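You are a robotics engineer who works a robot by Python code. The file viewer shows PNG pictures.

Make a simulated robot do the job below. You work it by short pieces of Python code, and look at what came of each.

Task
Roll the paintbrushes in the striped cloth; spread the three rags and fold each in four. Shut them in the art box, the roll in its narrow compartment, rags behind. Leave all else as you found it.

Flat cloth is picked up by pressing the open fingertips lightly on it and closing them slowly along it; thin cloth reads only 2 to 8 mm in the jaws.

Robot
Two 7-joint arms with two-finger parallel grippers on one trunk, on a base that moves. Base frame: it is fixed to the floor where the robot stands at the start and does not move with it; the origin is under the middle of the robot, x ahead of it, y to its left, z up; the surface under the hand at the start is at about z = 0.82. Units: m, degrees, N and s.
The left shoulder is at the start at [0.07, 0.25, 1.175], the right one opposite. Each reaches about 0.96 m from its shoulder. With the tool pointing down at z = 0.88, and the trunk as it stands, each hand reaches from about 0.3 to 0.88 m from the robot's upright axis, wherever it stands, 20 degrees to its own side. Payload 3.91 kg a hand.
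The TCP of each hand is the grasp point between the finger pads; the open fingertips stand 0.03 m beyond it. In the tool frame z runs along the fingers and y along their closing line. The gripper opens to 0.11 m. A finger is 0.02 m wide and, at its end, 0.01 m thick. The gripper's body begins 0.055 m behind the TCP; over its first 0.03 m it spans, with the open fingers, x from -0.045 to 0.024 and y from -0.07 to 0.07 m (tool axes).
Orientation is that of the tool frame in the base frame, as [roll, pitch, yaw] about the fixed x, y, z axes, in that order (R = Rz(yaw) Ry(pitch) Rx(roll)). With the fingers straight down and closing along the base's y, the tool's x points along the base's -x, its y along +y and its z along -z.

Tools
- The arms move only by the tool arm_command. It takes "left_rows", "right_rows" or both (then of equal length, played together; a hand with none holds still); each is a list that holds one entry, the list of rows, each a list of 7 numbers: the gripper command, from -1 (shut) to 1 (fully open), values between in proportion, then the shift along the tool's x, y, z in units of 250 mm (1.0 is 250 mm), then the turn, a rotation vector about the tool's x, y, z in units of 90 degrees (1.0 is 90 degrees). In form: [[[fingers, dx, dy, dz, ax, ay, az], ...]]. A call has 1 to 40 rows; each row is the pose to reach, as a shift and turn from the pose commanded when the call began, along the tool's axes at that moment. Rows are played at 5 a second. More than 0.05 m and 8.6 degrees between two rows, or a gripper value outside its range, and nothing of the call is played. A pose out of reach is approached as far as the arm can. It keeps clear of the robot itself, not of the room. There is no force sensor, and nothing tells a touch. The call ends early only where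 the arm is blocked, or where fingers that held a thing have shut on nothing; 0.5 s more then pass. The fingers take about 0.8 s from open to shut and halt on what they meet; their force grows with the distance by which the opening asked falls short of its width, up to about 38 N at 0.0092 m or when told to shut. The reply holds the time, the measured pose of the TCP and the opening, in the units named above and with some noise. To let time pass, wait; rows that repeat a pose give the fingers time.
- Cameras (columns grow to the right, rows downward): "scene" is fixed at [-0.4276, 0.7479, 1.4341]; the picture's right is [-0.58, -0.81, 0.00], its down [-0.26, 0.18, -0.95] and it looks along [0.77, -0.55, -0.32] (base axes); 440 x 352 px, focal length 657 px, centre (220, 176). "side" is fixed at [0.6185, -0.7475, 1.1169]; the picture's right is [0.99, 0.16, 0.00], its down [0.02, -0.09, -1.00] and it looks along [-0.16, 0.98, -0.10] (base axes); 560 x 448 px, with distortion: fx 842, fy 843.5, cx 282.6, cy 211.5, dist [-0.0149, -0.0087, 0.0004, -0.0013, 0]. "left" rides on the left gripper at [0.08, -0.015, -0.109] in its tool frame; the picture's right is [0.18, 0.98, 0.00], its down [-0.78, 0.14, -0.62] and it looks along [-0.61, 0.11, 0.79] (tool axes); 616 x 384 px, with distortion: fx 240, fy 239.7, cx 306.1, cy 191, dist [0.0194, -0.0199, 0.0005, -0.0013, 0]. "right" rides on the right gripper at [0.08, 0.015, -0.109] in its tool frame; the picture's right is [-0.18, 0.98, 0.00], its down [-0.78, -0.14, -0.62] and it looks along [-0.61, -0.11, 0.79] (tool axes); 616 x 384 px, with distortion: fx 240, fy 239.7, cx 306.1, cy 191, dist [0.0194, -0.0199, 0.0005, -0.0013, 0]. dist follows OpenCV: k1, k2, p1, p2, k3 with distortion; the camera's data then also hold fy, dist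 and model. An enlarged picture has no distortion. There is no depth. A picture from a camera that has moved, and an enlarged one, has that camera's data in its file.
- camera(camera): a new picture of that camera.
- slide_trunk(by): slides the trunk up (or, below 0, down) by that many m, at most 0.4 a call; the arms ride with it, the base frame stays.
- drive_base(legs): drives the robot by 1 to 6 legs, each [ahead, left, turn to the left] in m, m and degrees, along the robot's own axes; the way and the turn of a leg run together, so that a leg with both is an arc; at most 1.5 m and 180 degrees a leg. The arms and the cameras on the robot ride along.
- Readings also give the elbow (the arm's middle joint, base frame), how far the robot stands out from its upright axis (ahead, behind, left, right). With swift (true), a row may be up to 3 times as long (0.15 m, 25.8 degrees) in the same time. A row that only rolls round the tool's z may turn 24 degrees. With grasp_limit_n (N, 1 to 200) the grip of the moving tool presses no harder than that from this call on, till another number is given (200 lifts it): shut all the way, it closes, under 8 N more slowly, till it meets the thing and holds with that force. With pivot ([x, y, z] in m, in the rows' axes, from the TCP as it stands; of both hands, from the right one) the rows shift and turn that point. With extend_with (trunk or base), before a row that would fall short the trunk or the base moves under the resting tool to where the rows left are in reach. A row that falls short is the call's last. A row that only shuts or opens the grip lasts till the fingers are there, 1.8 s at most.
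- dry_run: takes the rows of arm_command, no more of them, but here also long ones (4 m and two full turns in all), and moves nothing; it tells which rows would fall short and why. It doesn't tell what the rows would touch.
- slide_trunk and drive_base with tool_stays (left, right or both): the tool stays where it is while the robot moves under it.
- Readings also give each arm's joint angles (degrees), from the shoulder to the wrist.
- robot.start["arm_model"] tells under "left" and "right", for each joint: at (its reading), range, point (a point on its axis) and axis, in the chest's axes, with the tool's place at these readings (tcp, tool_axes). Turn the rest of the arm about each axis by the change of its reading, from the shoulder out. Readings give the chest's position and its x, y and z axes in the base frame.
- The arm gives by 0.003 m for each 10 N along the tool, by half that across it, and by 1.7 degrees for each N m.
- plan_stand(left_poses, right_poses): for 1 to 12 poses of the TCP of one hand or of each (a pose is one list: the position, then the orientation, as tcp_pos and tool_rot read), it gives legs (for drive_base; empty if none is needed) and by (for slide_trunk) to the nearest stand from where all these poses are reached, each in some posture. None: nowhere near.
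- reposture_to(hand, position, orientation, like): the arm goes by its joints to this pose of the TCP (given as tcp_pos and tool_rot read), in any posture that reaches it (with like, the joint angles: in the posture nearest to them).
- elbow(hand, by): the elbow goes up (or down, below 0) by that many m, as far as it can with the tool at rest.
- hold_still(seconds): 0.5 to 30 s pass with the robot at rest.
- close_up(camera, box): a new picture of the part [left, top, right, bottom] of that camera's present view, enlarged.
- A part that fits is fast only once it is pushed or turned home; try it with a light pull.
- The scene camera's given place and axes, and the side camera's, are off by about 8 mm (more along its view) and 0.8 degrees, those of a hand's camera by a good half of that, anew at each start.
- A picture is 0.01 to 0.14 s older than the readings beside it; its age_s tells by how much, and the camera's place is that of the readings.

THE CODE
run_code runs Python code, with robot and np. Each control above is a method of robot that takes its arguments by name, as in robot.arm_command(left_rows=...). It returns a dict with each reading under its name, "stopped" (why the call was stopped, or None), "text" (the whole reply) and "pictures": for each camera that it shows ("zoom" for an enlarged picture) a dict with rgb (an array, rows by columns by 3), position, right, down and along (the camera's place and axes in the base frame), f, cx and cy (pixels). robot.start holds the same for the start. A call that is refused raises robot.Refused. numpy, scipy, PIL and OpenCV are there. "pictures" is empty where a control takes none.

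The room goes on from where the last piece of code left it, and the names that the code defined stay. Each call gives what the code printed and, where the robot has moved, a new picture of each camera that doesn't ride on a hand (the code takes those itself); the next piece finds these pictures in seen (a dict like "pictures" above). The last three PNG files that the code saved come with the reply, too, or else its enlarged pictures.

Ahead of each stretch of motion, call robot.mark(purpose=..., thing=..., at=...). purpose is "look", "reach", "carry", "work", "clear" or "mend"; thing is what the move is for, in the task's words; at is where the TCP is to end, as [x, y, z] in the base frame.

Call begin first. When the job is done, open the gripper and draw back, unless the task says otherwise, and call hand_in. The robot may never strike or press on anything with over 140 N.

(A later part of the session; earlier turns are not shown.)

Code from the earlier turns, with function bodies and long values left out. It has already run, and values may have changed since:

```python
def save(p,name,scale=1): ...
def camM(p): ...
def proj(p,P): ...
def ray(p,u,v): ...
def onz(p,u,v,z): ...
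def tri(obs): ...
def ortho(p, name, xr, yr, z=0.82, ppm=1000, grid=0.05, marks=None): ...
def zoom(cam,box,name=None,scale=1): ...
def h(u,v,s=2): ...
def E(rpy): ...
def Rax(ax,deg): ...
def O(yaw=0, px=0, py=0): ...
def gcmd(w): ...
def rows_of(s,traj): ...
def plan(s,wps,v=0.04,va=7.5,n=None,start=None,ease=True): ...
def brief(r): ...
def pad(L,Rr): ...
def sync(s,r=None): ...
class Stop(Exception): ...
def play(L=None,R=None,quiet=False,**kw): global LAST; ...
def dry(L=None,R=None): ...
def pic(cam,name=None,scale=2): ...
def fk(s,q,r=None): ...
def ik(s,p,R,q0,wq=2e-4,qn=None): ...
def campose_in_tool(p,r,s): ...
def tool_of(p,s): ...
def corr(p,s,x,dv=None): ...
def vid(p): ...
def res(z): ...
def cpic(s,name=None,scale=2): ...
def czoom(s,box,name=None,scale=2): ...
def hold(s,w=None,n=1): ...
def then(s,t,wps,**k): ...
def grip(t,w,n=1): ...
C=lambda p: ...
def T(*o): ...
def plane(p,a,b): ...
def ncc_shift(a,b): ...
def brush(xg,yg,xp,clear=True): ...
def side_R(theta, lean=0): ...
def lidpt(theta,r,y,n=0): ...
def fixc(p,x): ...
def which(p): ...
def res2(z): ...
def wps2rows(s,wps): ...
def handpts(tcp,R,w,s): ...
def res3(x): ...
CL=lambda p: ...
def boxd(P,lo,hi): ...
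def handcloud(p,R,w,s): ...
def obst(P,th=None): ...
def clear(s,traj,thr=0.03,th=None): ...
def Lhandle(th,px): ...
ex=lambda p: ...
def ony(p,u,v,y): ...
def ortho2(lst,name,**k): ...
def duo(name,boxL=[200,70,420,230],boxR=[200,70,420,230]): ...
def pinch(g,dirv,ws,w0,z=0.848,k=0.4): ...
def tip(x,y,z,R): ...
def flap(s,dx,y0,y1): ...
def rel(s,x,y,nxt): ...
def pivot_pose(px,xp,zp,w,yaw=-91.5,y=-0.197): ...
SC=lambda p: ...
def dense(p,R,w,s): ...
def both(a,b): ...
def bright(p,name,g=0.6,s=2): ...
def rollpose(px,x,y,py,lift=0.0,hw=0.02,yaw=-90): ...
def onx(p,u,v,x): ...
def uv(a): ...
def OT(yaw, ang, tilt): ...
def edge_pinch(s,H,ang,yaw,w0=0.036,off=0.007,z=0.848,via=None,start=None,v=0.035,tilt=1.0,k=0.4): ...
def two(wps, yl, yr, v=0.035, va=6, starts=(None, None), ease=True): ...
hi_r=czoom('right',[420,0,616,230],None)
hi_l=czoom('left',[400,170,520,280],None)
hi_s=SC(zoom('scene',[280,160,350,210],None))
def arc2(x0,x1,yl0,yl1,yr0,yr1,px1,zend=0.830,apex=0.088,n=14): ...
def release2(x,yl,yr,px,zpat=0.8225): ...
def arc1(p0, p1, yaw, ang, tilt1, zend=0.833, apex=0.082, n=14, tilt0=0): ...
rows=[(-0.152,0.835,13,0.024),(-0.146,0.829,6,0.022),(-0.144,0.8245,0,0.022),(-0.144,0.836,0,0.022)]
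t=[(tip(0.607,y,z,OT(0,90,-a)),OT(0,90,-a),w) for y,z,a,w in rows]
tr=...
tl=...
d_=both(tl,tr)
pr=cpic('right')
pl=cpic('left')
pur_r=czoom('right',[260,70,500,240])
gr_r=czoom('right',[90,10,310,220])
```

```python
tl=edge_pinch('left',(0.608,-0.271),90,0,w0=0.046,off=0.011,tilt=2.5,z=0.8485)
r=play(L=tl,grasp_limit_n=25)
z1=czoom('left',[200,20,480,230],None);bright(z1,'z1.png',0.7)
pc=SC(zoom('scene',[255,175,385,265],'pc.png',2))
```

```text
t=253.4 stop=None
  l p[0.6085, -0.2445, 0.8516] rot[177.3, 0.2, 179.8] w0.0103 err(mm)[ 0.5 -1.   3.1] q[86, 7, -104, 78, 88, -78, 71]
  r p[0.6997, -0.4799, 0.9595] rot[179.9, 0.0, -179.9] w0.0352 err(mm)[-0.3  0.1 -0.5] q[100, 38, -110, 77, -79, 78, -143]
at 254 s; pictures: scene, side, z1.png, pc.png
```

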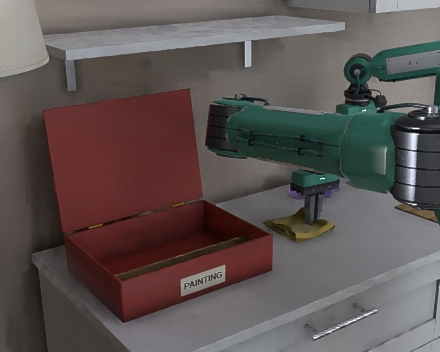

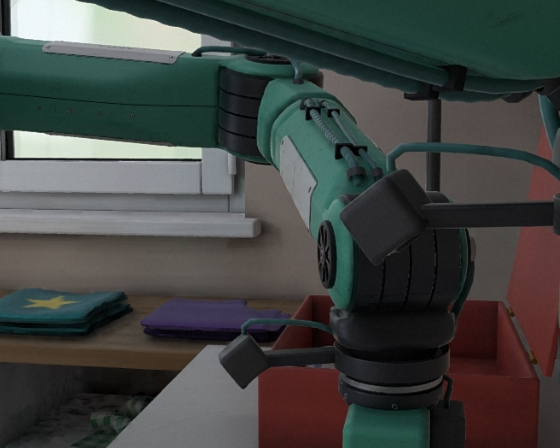

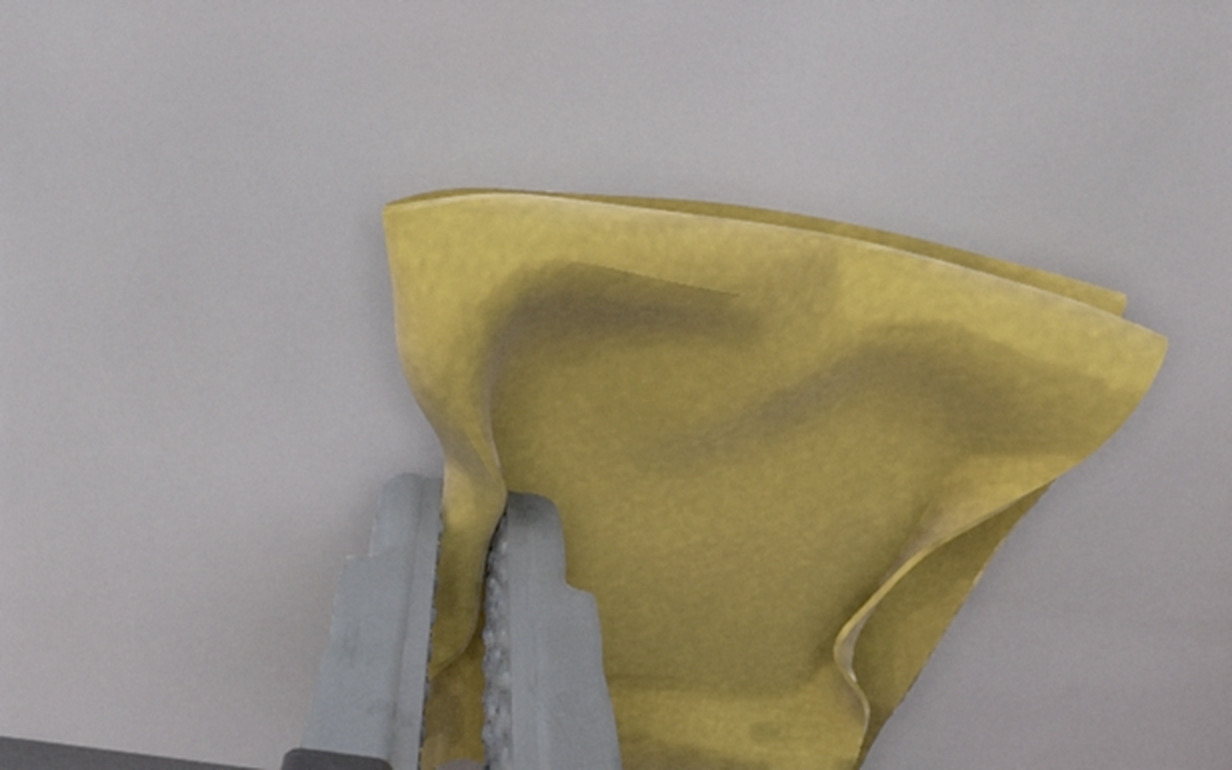

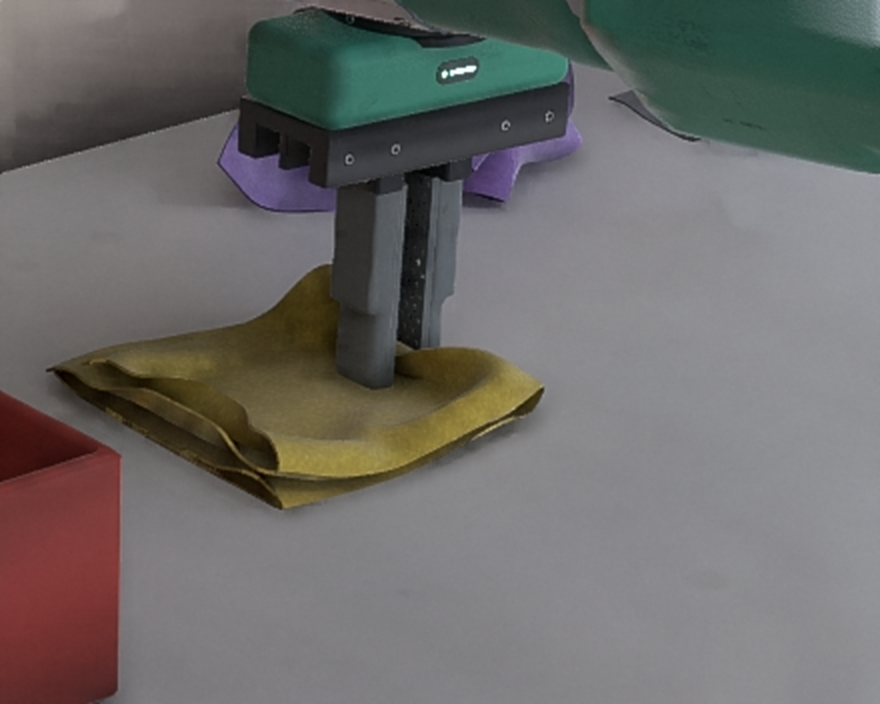

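```python
robot.mark(purpose='carry',thing='yellow rag',at=[0.645,0.26,0.865])
tl=plan('left',[(np.array([0.607,-0.235,0.89]),O(0),0),(np.array([0.60,-0.195,0.95]),O(0),0),(np.array([0.59,-0.15,0.985]),OT(0,90,-5),0)],v=0.028)
clear('left',tl,0.04)
r=play(L=tl,grasp_limit_n=25)
pl=cpic('left');bright(pl,'pl.png',0.7)
pc=SC(zoom('scene',[220,150,350,260],'pc.png',2))
sd=zoom('side',[280,280,490,448],None);bright(sd,'sd.png',0.7)
```

```text
left n=8 {'fing-table': (0.014, 0), 'wrist-shelf': (0.033, 7)}
t=255.7 stop=None
  l p[0.5898, -0.1499, 0.9852] rot[-175.3, -0.1, 179.8] w0.0032 err(mm)[-0.2  0.1  0.2] q[95, 26, -96, 96, 96, -82, 69]
  r p[0.7002, -0.4797, 0.9591] rot[179.9, -0.1, -179.9] w0.0352 err(mm)[ 0.2  0.3 -0.9] q[100, 38, -110, 77, -79, 78, -143]
at 257 s; pictures: scene, side, pl.png, pc.png, sd.png
```

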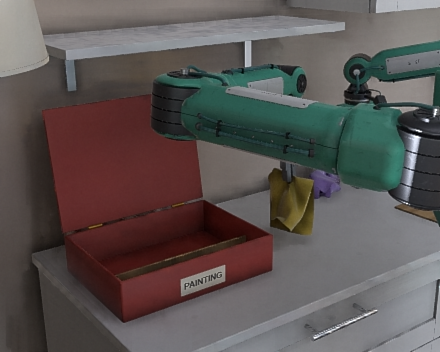

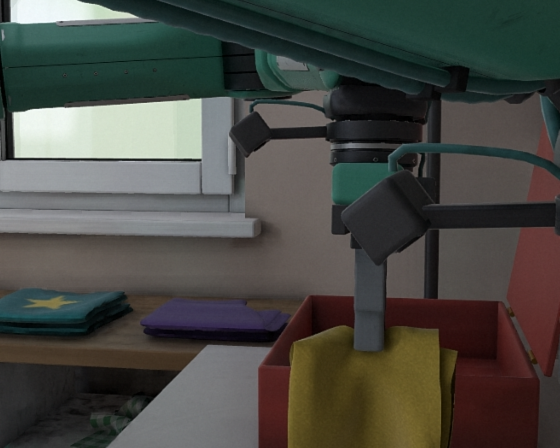

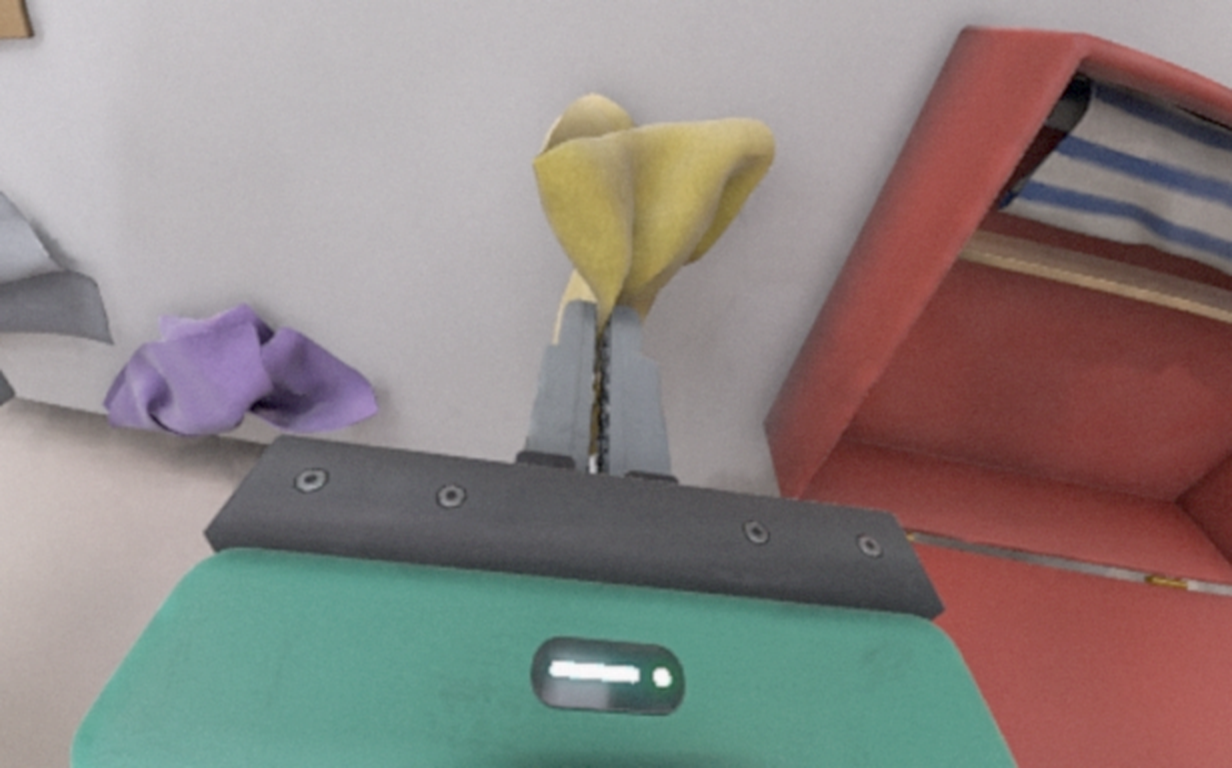

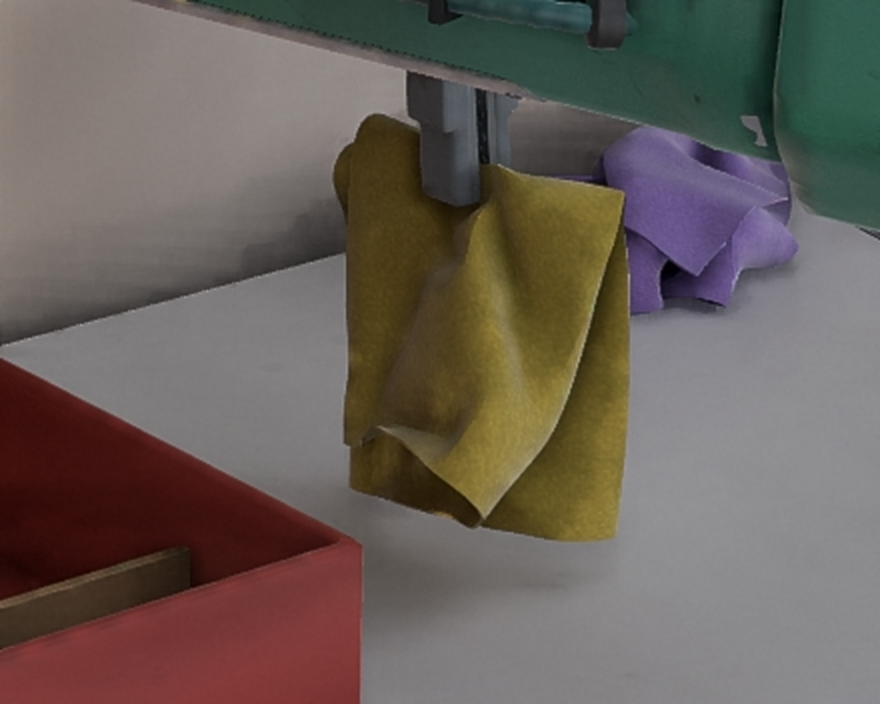

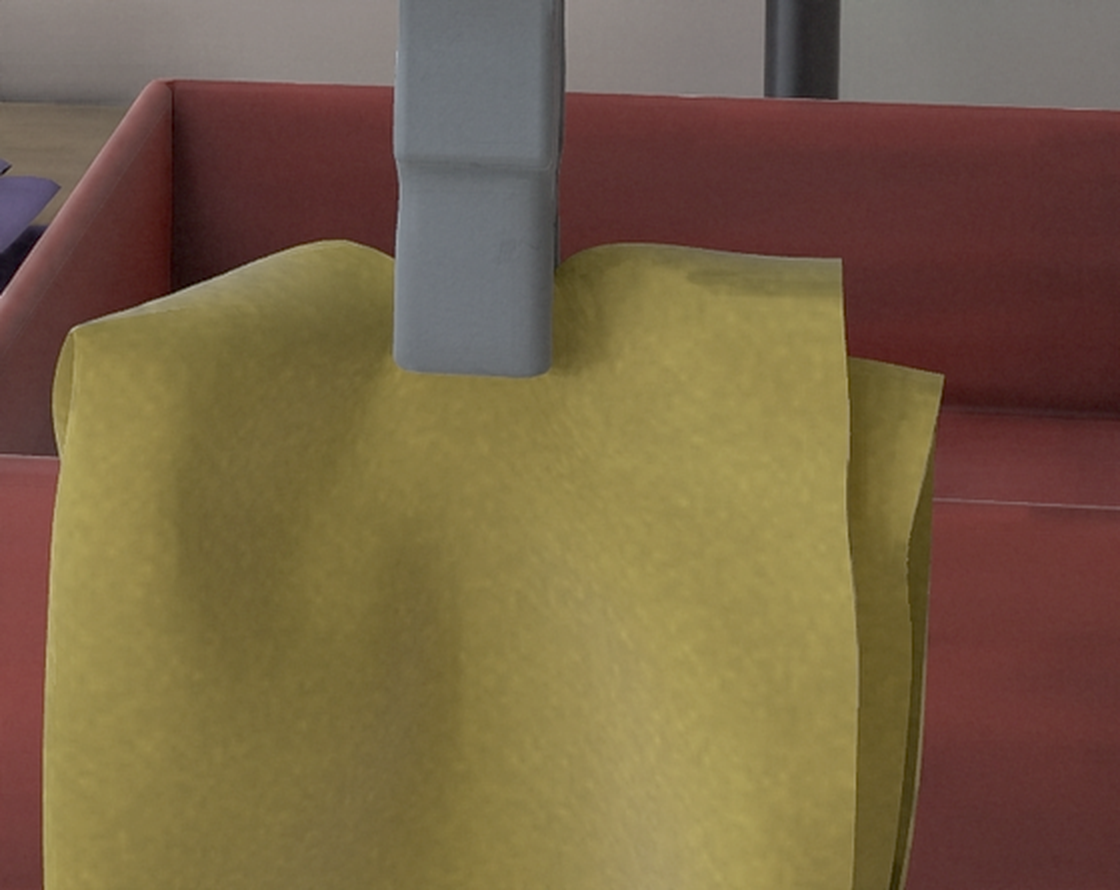

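```python
def TP(x,y,z,px=0,py=0,yaw=0,w=0):
    Rr=O(yaw,px,py);return (tip(x,y,z,Rr),Rr,w)
tl=plan('left',[TP(0.588,-0.125,1.02,8,0),TP(0.60,0.0,1.032,12),TP(0.612,0.115,1.018,12),TP(0.622,0.135,0.97,8),TP(0.637,0.133,0.948,0,3)],v=0.028,va=5)
clear('left',tl,0.04);dry(L=tl)
```

```text
left n=16 {'wrist-shelf': (0.004, 12)}
every row is in reach
at 257 s; pictures: scene, side
```

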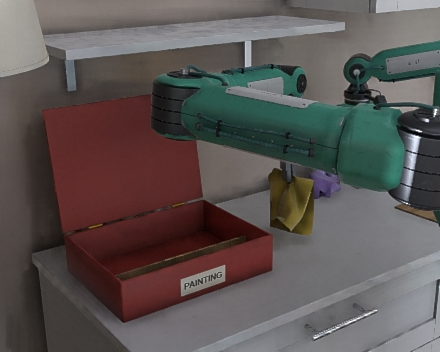

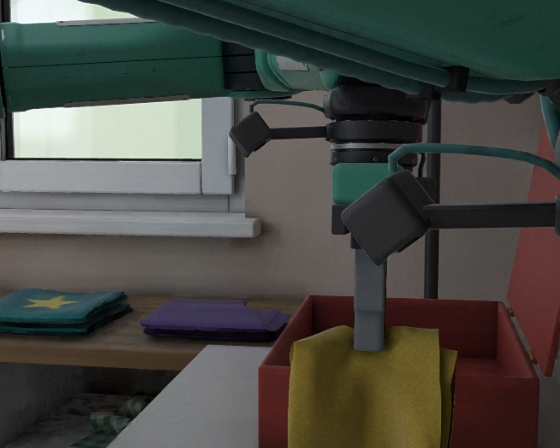

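```python
tl=plan('left',[TP(0.588,-0.125,1.02,10,0),TP(0.596,0.0,1.035,17),TP(0.602,0.115,1.015,18),TP(0.612,0.135,0.965,13),TP(0.630,0.133,0.944,4,3)],v=0.028,va=5)
clear('left',tl,0.05)
mn=min(obst(handcloud(p,R_,w,'left')['wrist'])['shelf'].min() for p,R_,w in tl);print(mn)
assert mn>0.022
r=play(L=tl,grasp_limit_n=25)
pl=cpic('left');bright(pl,'pl.png',0.7)
pc=SC(zoom('scene',[110,170,260,290],'pc.png',2))
sd=zoom('side',[330,280,540,448],None);bright(sd,'sd.png',0.7)
```

```text
left n=17 {'fing-box': (0.044, 16), 'wrist-shelf': (0.012, 1)}
0.012172862294005493
Traceback (most recent call last):
  File "code115", line 4, in <module>
    assert mn>0.022
           ^^^^^^^^
AssertionError
at 257 s; pictures: none, as the robot has not moved
```

```python
tl=plan('left',[TP(0.584,-0.145,0.975,7,-2),TP(0.586,-0.115,1.022,14,0),TP(0.596,0.0,1.035,17),TP(0.602,0.115,1.015,18),TP(0.612,0.135,0.965,13),TP(0.630,0.133,0.944,4,3)],v=0.028,va=5)
ds=[round(float(obst(handcloud(p,R_,w,'left')['wrist'])['shelf'].min()),3) for p,R_,w in tl];print(ds)
assert min(ds)>0.022
r=play(L=tl,grasp_limit_n=25)
pl=cpic('left');bright(pl,'pl.png',0.7)
pc=SC(zoom('scene',[110,170,260,290],'pc.png',2))
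sd=zoom('side',[330,280,540,448],None);bright(sd,'sd.png',0.7)
```

```text
[0.028, 0.028, 0.039, 0.046, 0.048, 0.046, 0.044, 0.043, 0.043, 0.044, 0.047, 0.047, 0.042, 0.036, 0.029, 0.039, 0.037]
t=261.8 stop=None
  l p[0.6287, 0.132, 0.9739] rot[177.0, 4.1, -179.8] w0.0032 err(mm)[0.8 0.6 0. ] q[98, 53, -101, 96, 89, -83, 44]
  r p[0.7001, -0.4788, 0.9594] rot[179.9, -0.1, -179.9] w0.0352 err(mm)[ 0.1  1.2 -0.6] q[100, 38, -110, 77, -79, 78, -143]
at 262 s; pictures: scene, side, pl.png, pc.png, sd.png
```

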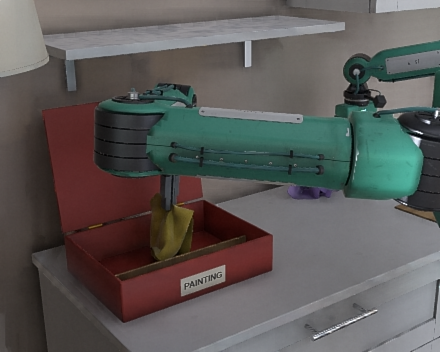

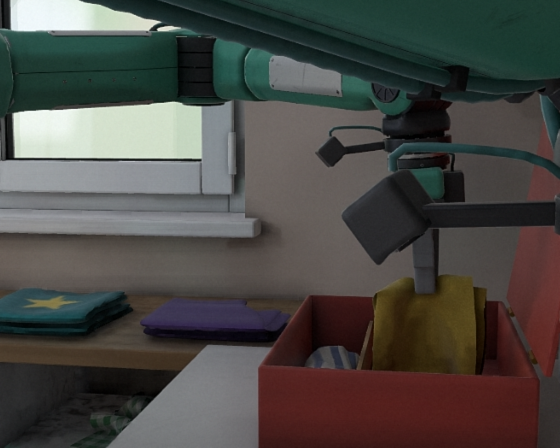

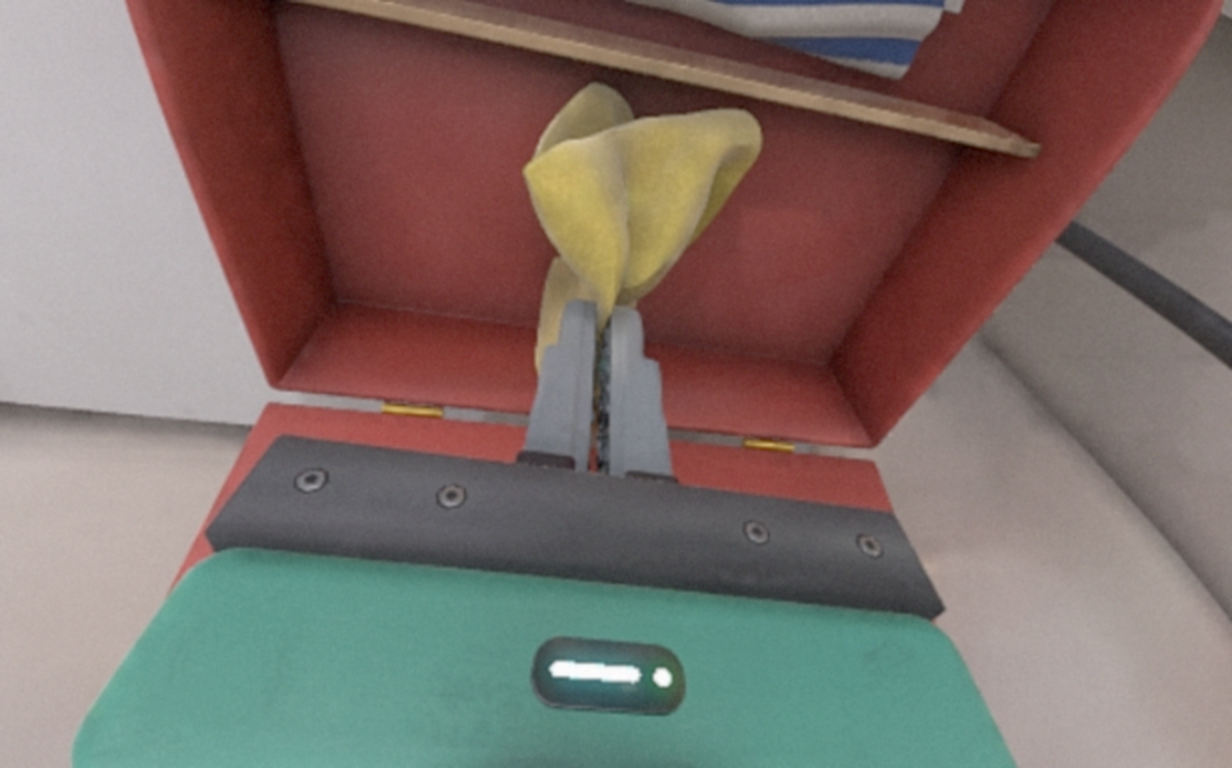

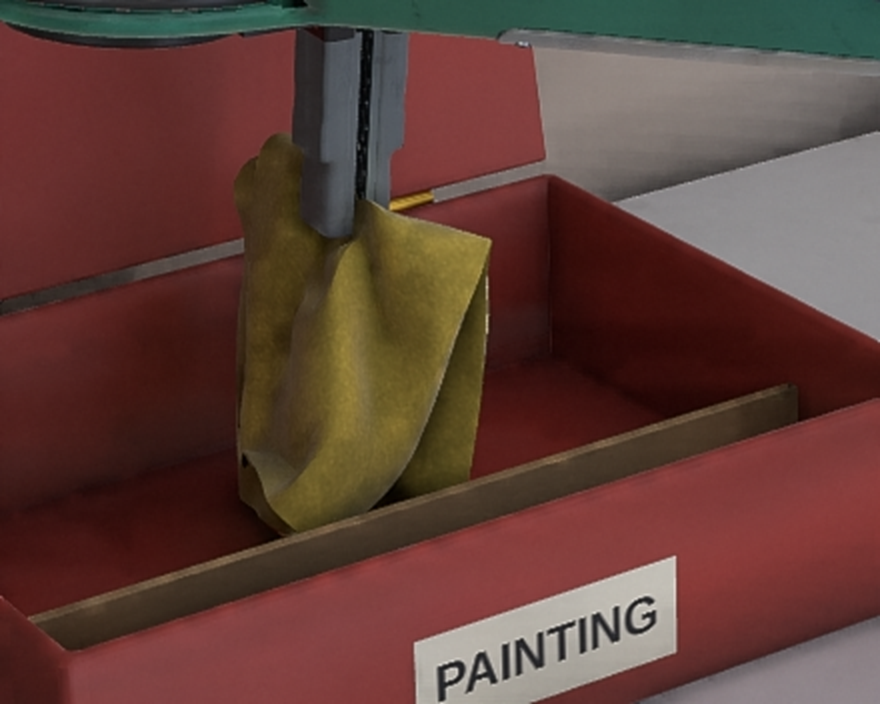

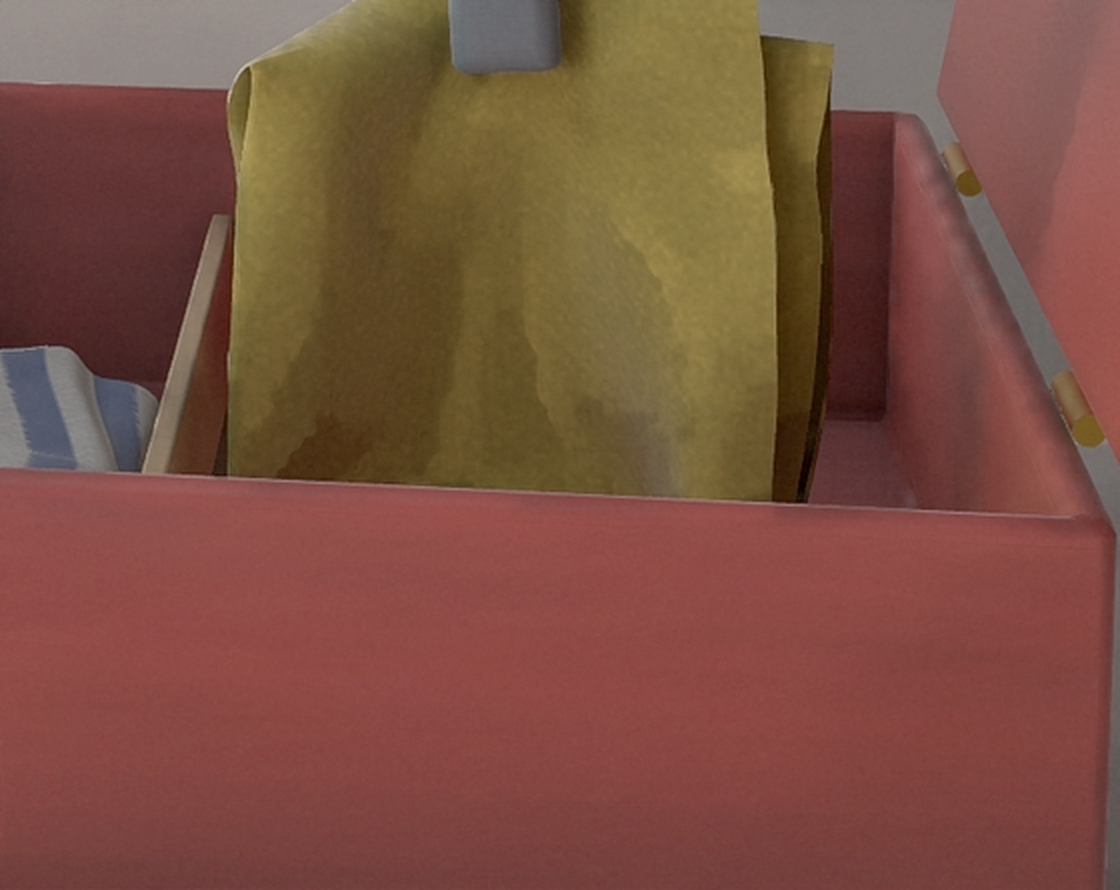

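```python
tl=plan('left',[TP(0.636,0.113,0.933,2,6),TP(0.640,0.083,0.912,0,12),TP(0.641,0.052,0.879,0,13),TP(0.641,0.031,0.851,0,8),TP(0.641,0.022,0.837,0,4)],v=0.018,va=5)
def wallgap(t,s='left'):
    m=9
    for p,R_,w in t:
        P_=np.concatenate(list(dense(p,R_,max(w,0.01),s).values()))
        for lo,hi in [([0.48,-0.024,0.8],[0.727,-0.018,0.899]),([0.48,0.307,0.8],[0.727,0.314,0.899]),([0.721,-0.024,0.8],[0.727,0.314,0.899]),([0.564,-0.02,0.8],[0.568,0.31,0.861]),([0.48,-0.024,0.8],[0.486,0.314,0.899])]:
            m=min(m,boxd(P_,lo,hi).min())
    return round(float(m),4)
print(wallgap(tl))
r=play(L=tl,grasp_limit_n=25)
pl=cpic('left');bright(pl,'pl.png',0.7)
pc=SC(zoom('scene',[130,180,280,300],'pc.png',2))
```

```text
0.0149
t=264.2 stop=None
  l p[0.6425, 0.0209, 0.8685] rot[175.6, 0.0, -179.9] w0.0032 err(mm)[1.5 1.  1.6] q[89, 37, -104, 88, 86, -78, 53]
  r p[0.6997, -0.4789, 0.9598] rot[179.9, 0.0, -179.9] w0.0352 err(mm)[-0.3  1.1 -0.2] q[100, 38, -110, 77, -79, 78, -143]
at 264 s; pictures: scene, side, pl.png, pc.png
```

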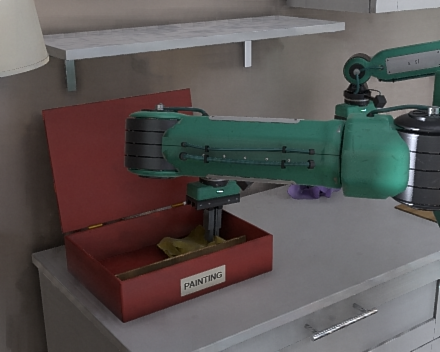

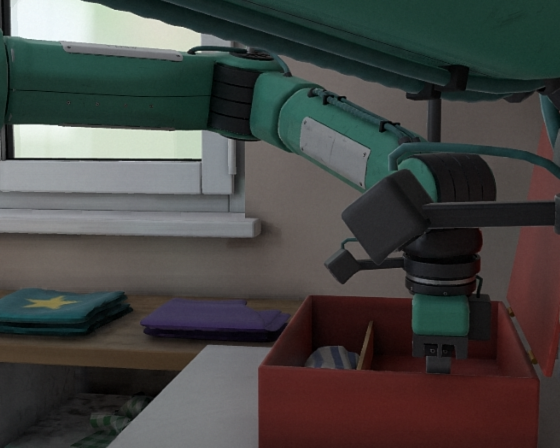

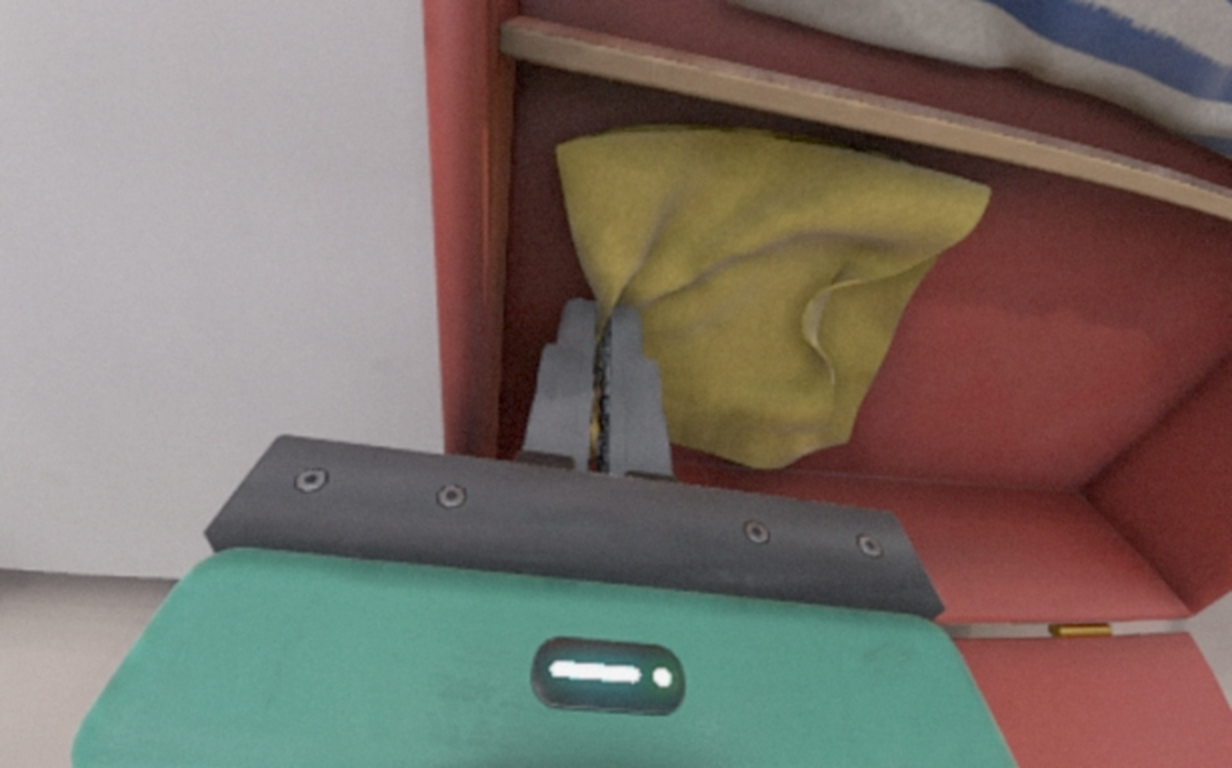

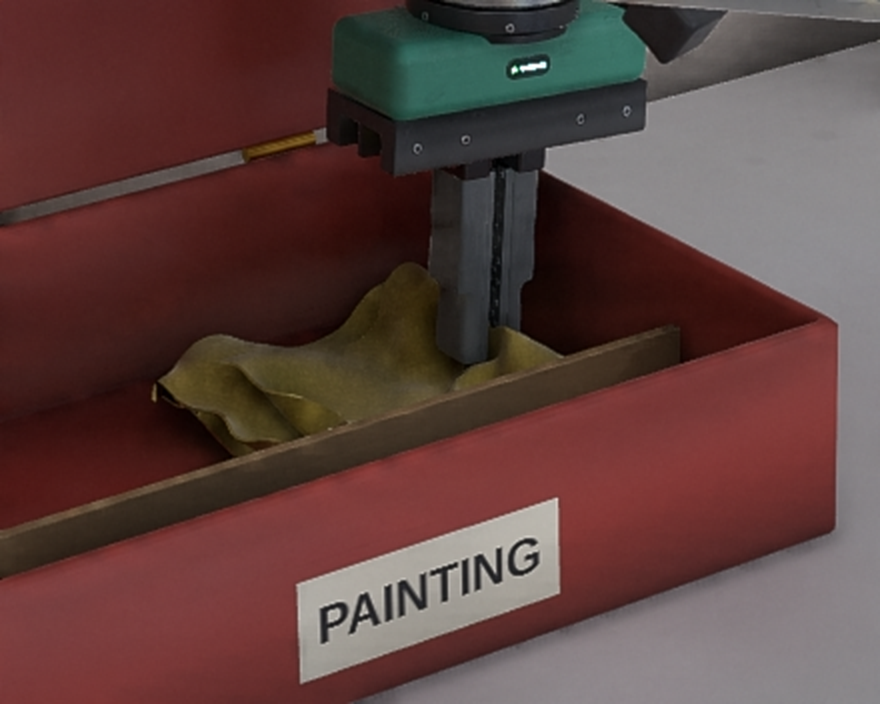

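```python
robot.mark(purpose='clear',thing='yellow rag',at=[0.62,0.03,0.96])
tl=[TP(0.641,0.0245,0.841,0,3,w=0.014),TP(0.641,0.0235,0.847,0,2,w=0.018)]
tl=then('left',tl,[TP(0.64,0.024,0.875,0,0,w=0.018),TP(0.63,0.03,0.925,0,0,w=0.03)],v=0.025)
print(wallgap(tl))
r=play(L=tl,grasp_limit_n=25)
pl=czoom('left',[220,20,480,240]);bright(pl,'pl.png',0.7)
pc=SC(zoom('scene',[145,215,235,275]));bright(pc,'pc.png',0.7)
sd=zoom('side',[350,310,530,400],None);bright(sd,'sd.png',0.7)
```

```text
0.0147
t=266.0 stop=None
  l p[0.6306, 0.0301, 0.9549] rot[179.8, 0.1, -179.8] w0.0283 err(mm)[ 0.6  0.1 -0.1] q[94, 42, -100, 94, 92, -83, 52]
  r p[0.7002, -0.4791, 0.9593] rot[179.9, -0.1, -179.9] w0.0352 err(mm)[ 0.2  0.9 -0.7] q[100, 38, -110, 77, -79, 78, -143]
at 266 s; pictures: scene, side, pl.png, pc.png, sd.png
```

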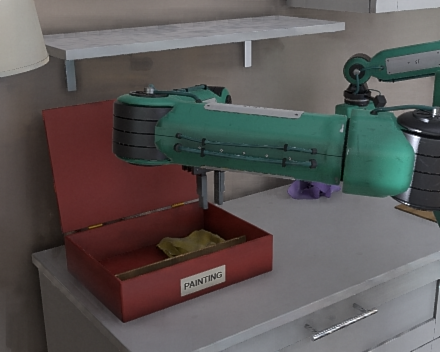

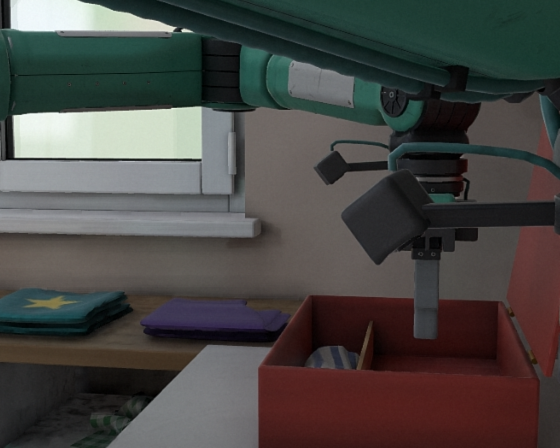

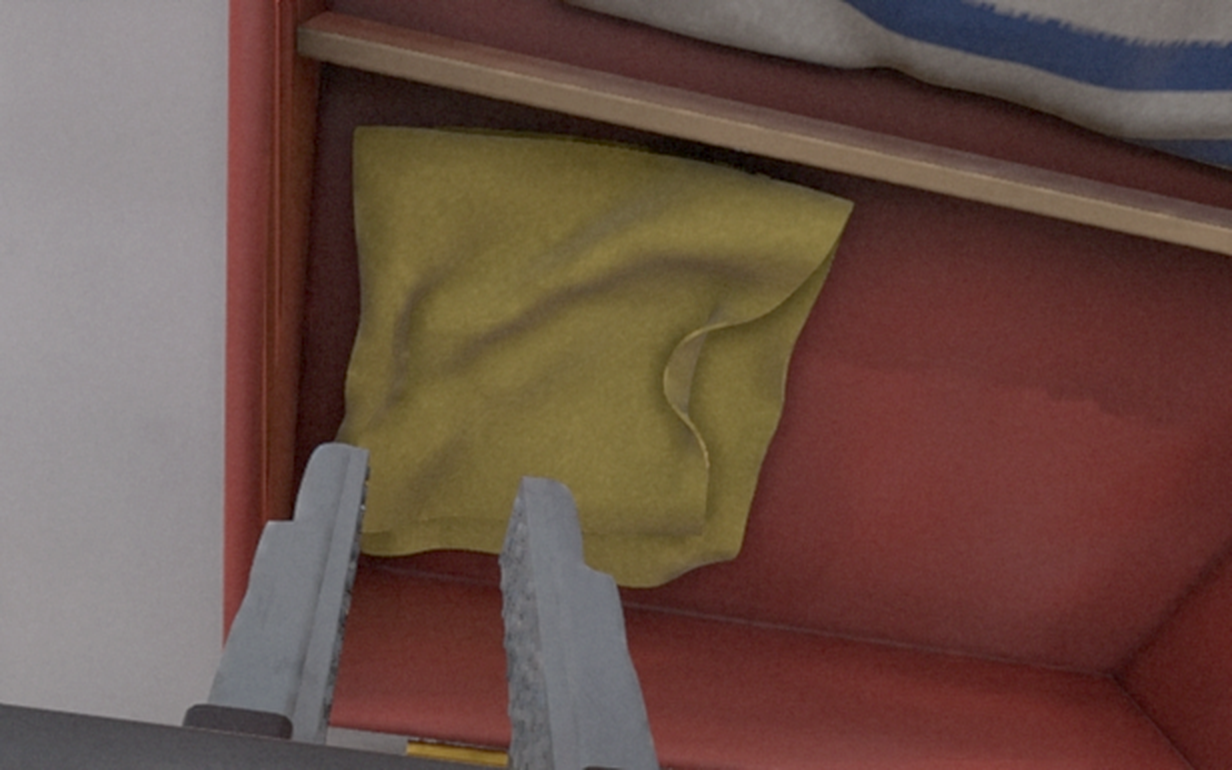

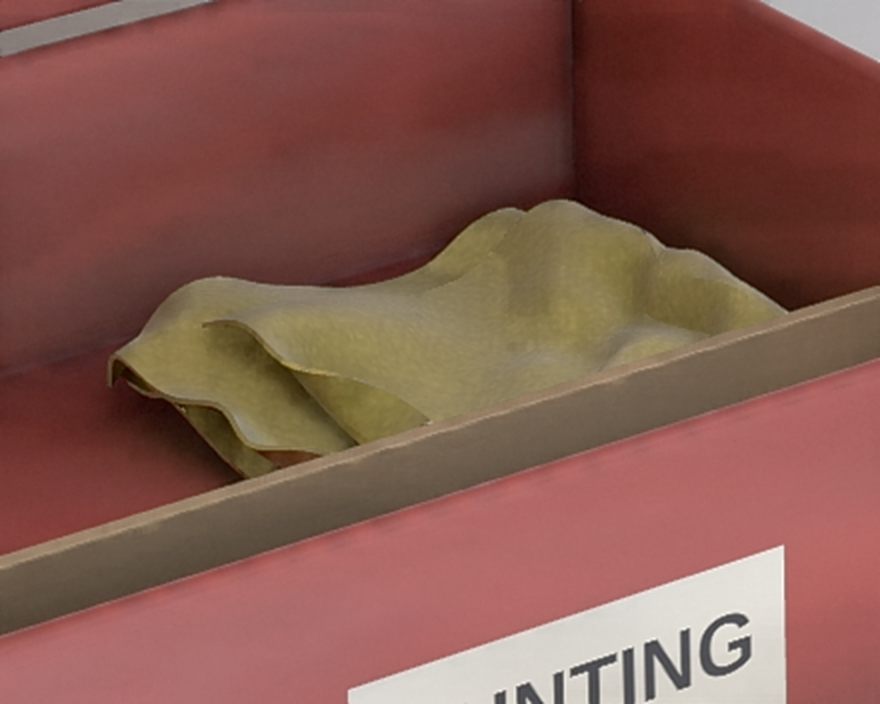

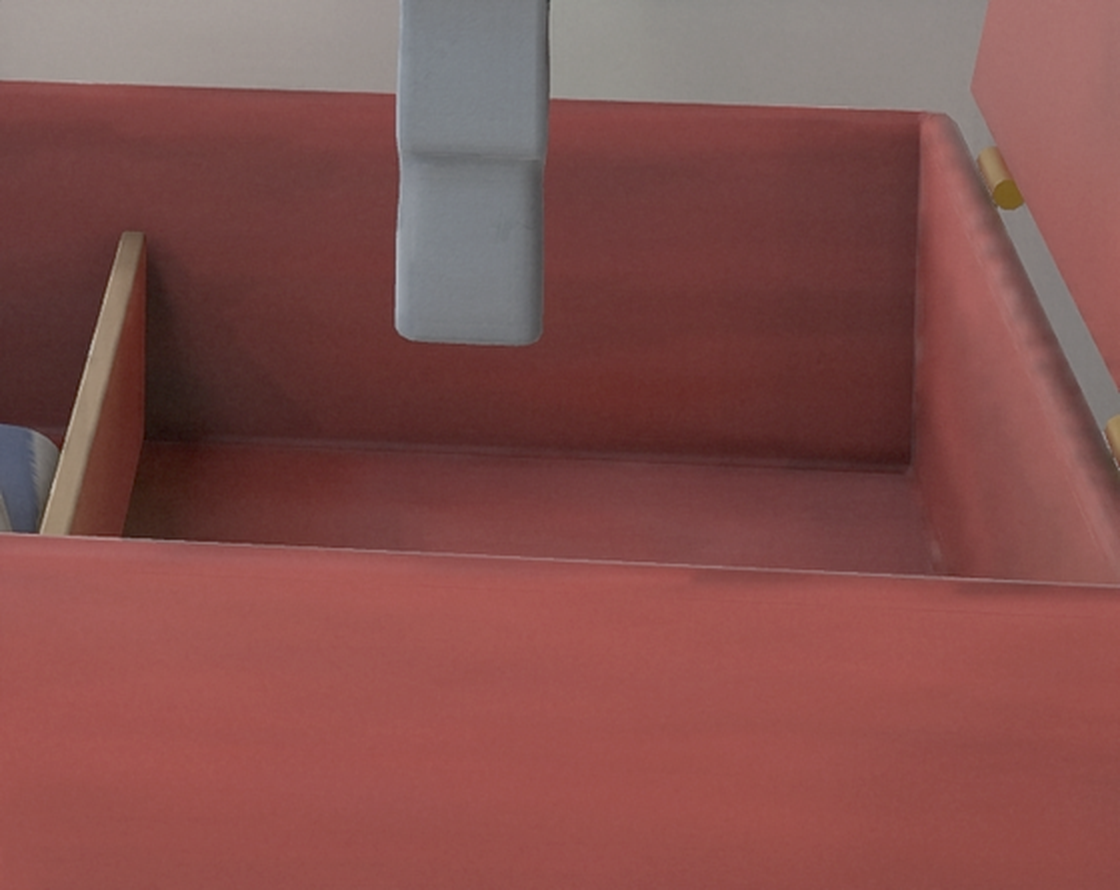

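```python
ortho(pl,'o.png',(0.55,0.74),(-0.03,0.17),0.836,3500,0.02)
print('hump',tri([(pl,*h(645,587)),(pc,*h(215,277))]))
print('inner corner',tri([(pl,*h(738,557)),(pc,*h(110,358))]))
print('outer corner',tri([(pl,*h(703,535)),(pc,*h(203,324))]))
# purple
print('P1',tri([(hi_l,*h(776,150)),(pur_r,*h(1065,348))]))
print('P2',tri([(hi_l,*h(437,314)),(pur_r,*h(737,153)),(hi_r,*h(654,183))]))
print('hem a',tri([(hi_l,*h(690,142)),(pur_r,*h(930,256))]))
for u,v in [(1065,348),(1000,312),(930,256),(860,220),(795,175),(1010,405),(930,460),(850,483)]: print(onz(pur_r,*h(u,v),0.821).round(4))
sp=SC(zoom('scene',[280,170,345,205]));bright(sp,'sp.png',0.7)
bright(hi_s,'hs.png',0.7)
```

```text
hump (array([0.68899575, 0.10250296, 0.85297391]), [0.0034593115026163006, 0.0034593115026163497])
inner corner (array([0.67997704, 0.13312999, 0.84401081]), [0.0015563686482952684, 0.0015563686482953257])
outer corner (array([0.66972967, 0.11562896, 0.85101213]), [0.0015977645343270494, 0.001597764534327041])
P1 (array([ 0.76963937, -0.3080938 ,  0.83735214]), [0.001571679405102183, 0.0015716794051020217])
P2 (array([ 0.70979681, -0.38661061,  0.83531576]), [0.0021282663857655135, 0.0015131959792930706, 0.001070832620716817])
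hem a (array([ 0.76048652, -0.32560925,  0.81207157]), [0.008300015542792912, 0.008300015542793129])
[ 0.7785 -0.2977  0.821 ]
[ 0.7652 -0.316   0.821 ]
[ 0.747  -0.3356  0.821 ]
[ 0.7349 -0.3533  0.821 ]
[ 0.7214 -0.3693  0.821 ]
[ 0.7934 -0.3076  0.821 ]
[ 0.8076 -0.325   0.821 ]
[ 0.8115 -0.3453  0.821 ]
at 266 s; pictures: o.png, sp.png, hs.png
```

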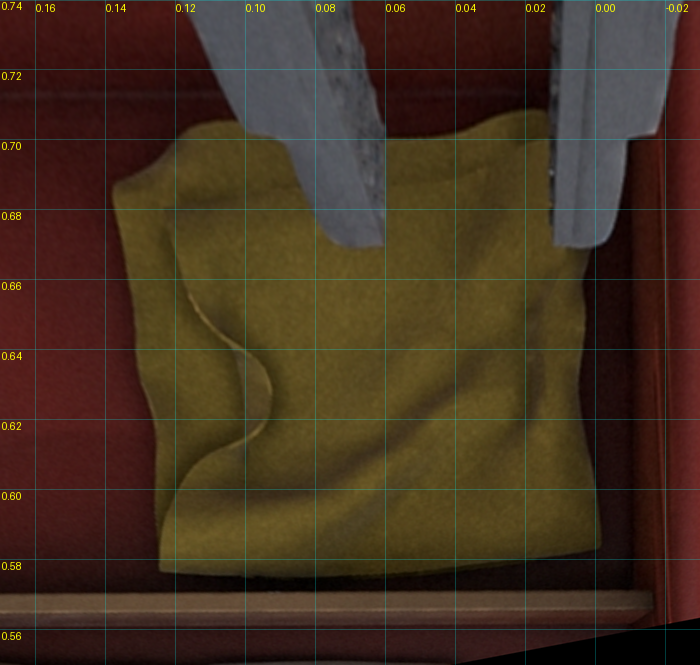

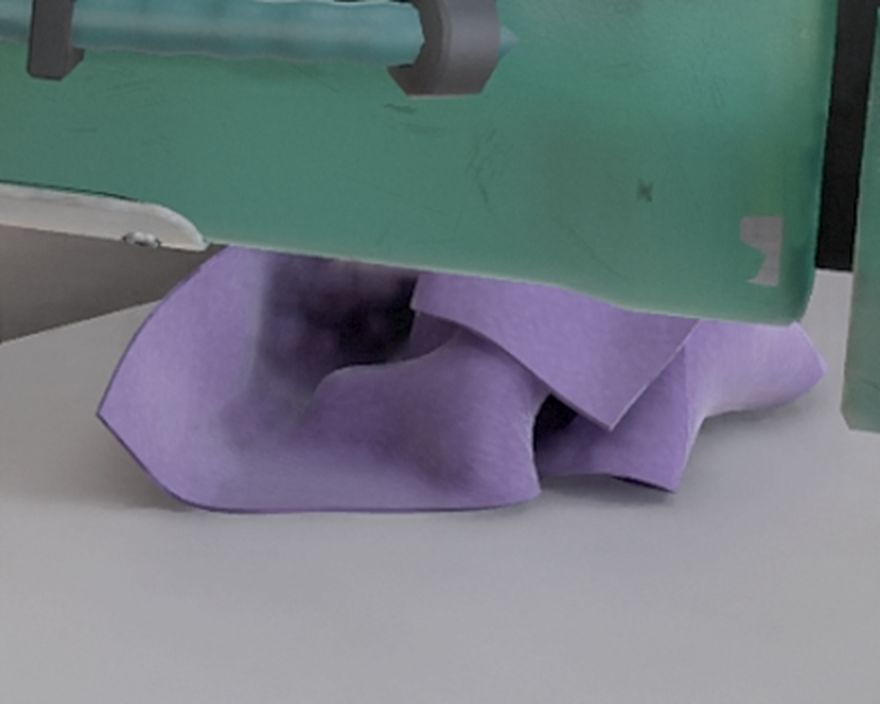

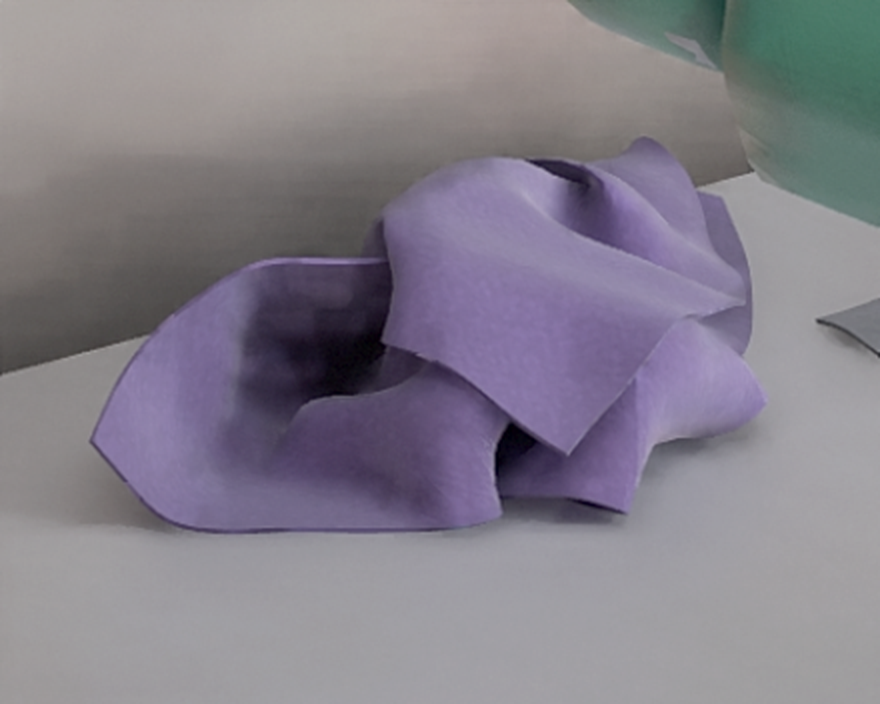

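```python
robot.mark(purpose='reach',thing='purple rag',at=[0.772,-0.325,0.85])
Rr=OT(0,270,1.0)
tr=plan('right',[(np.array([0.745,-0.37,0.945]),Rr,0.04),(np.array([0.771,-0.319,0.895]),Rr,0.042),(np.array([0.772,-0.318,0.868]),Rr,0.042)],v=0.035)
clear('right',tr,0.05);dry(R=tr)
r=play(R=tr)
pr=czoom('right',[200,40,420,220]);bright(pr,'pr.png',0.7)
sp=SC(zoom('scene',[275,165,345,210]));bright(sp,'sp.png',0.7)
```

```text
right n=8 {'fing-table': (0.02, 7), 'wrist-shelf': (0.045, 0)}
every row is in reach
t=268.7 stop=None
  l p[0.6308, 0.0308, 0.9548] rot[179.8, 0.1, -179.8] w0.0283 err(mm)[ 0.8  0.8 -0.2] q[95, 42, -100, 94, 93, -83, 52]
  r p[0.7724, -0.3179, 0.8675] rot[-179.0, 0.0, -179.9] w0.0410 err(mm)[ 0.4  0.1 -0.5] q[89, 11, -109, 48, -79, 75, -144]
at 269 s; pictures: scene, side, pr.png, sp.png
```

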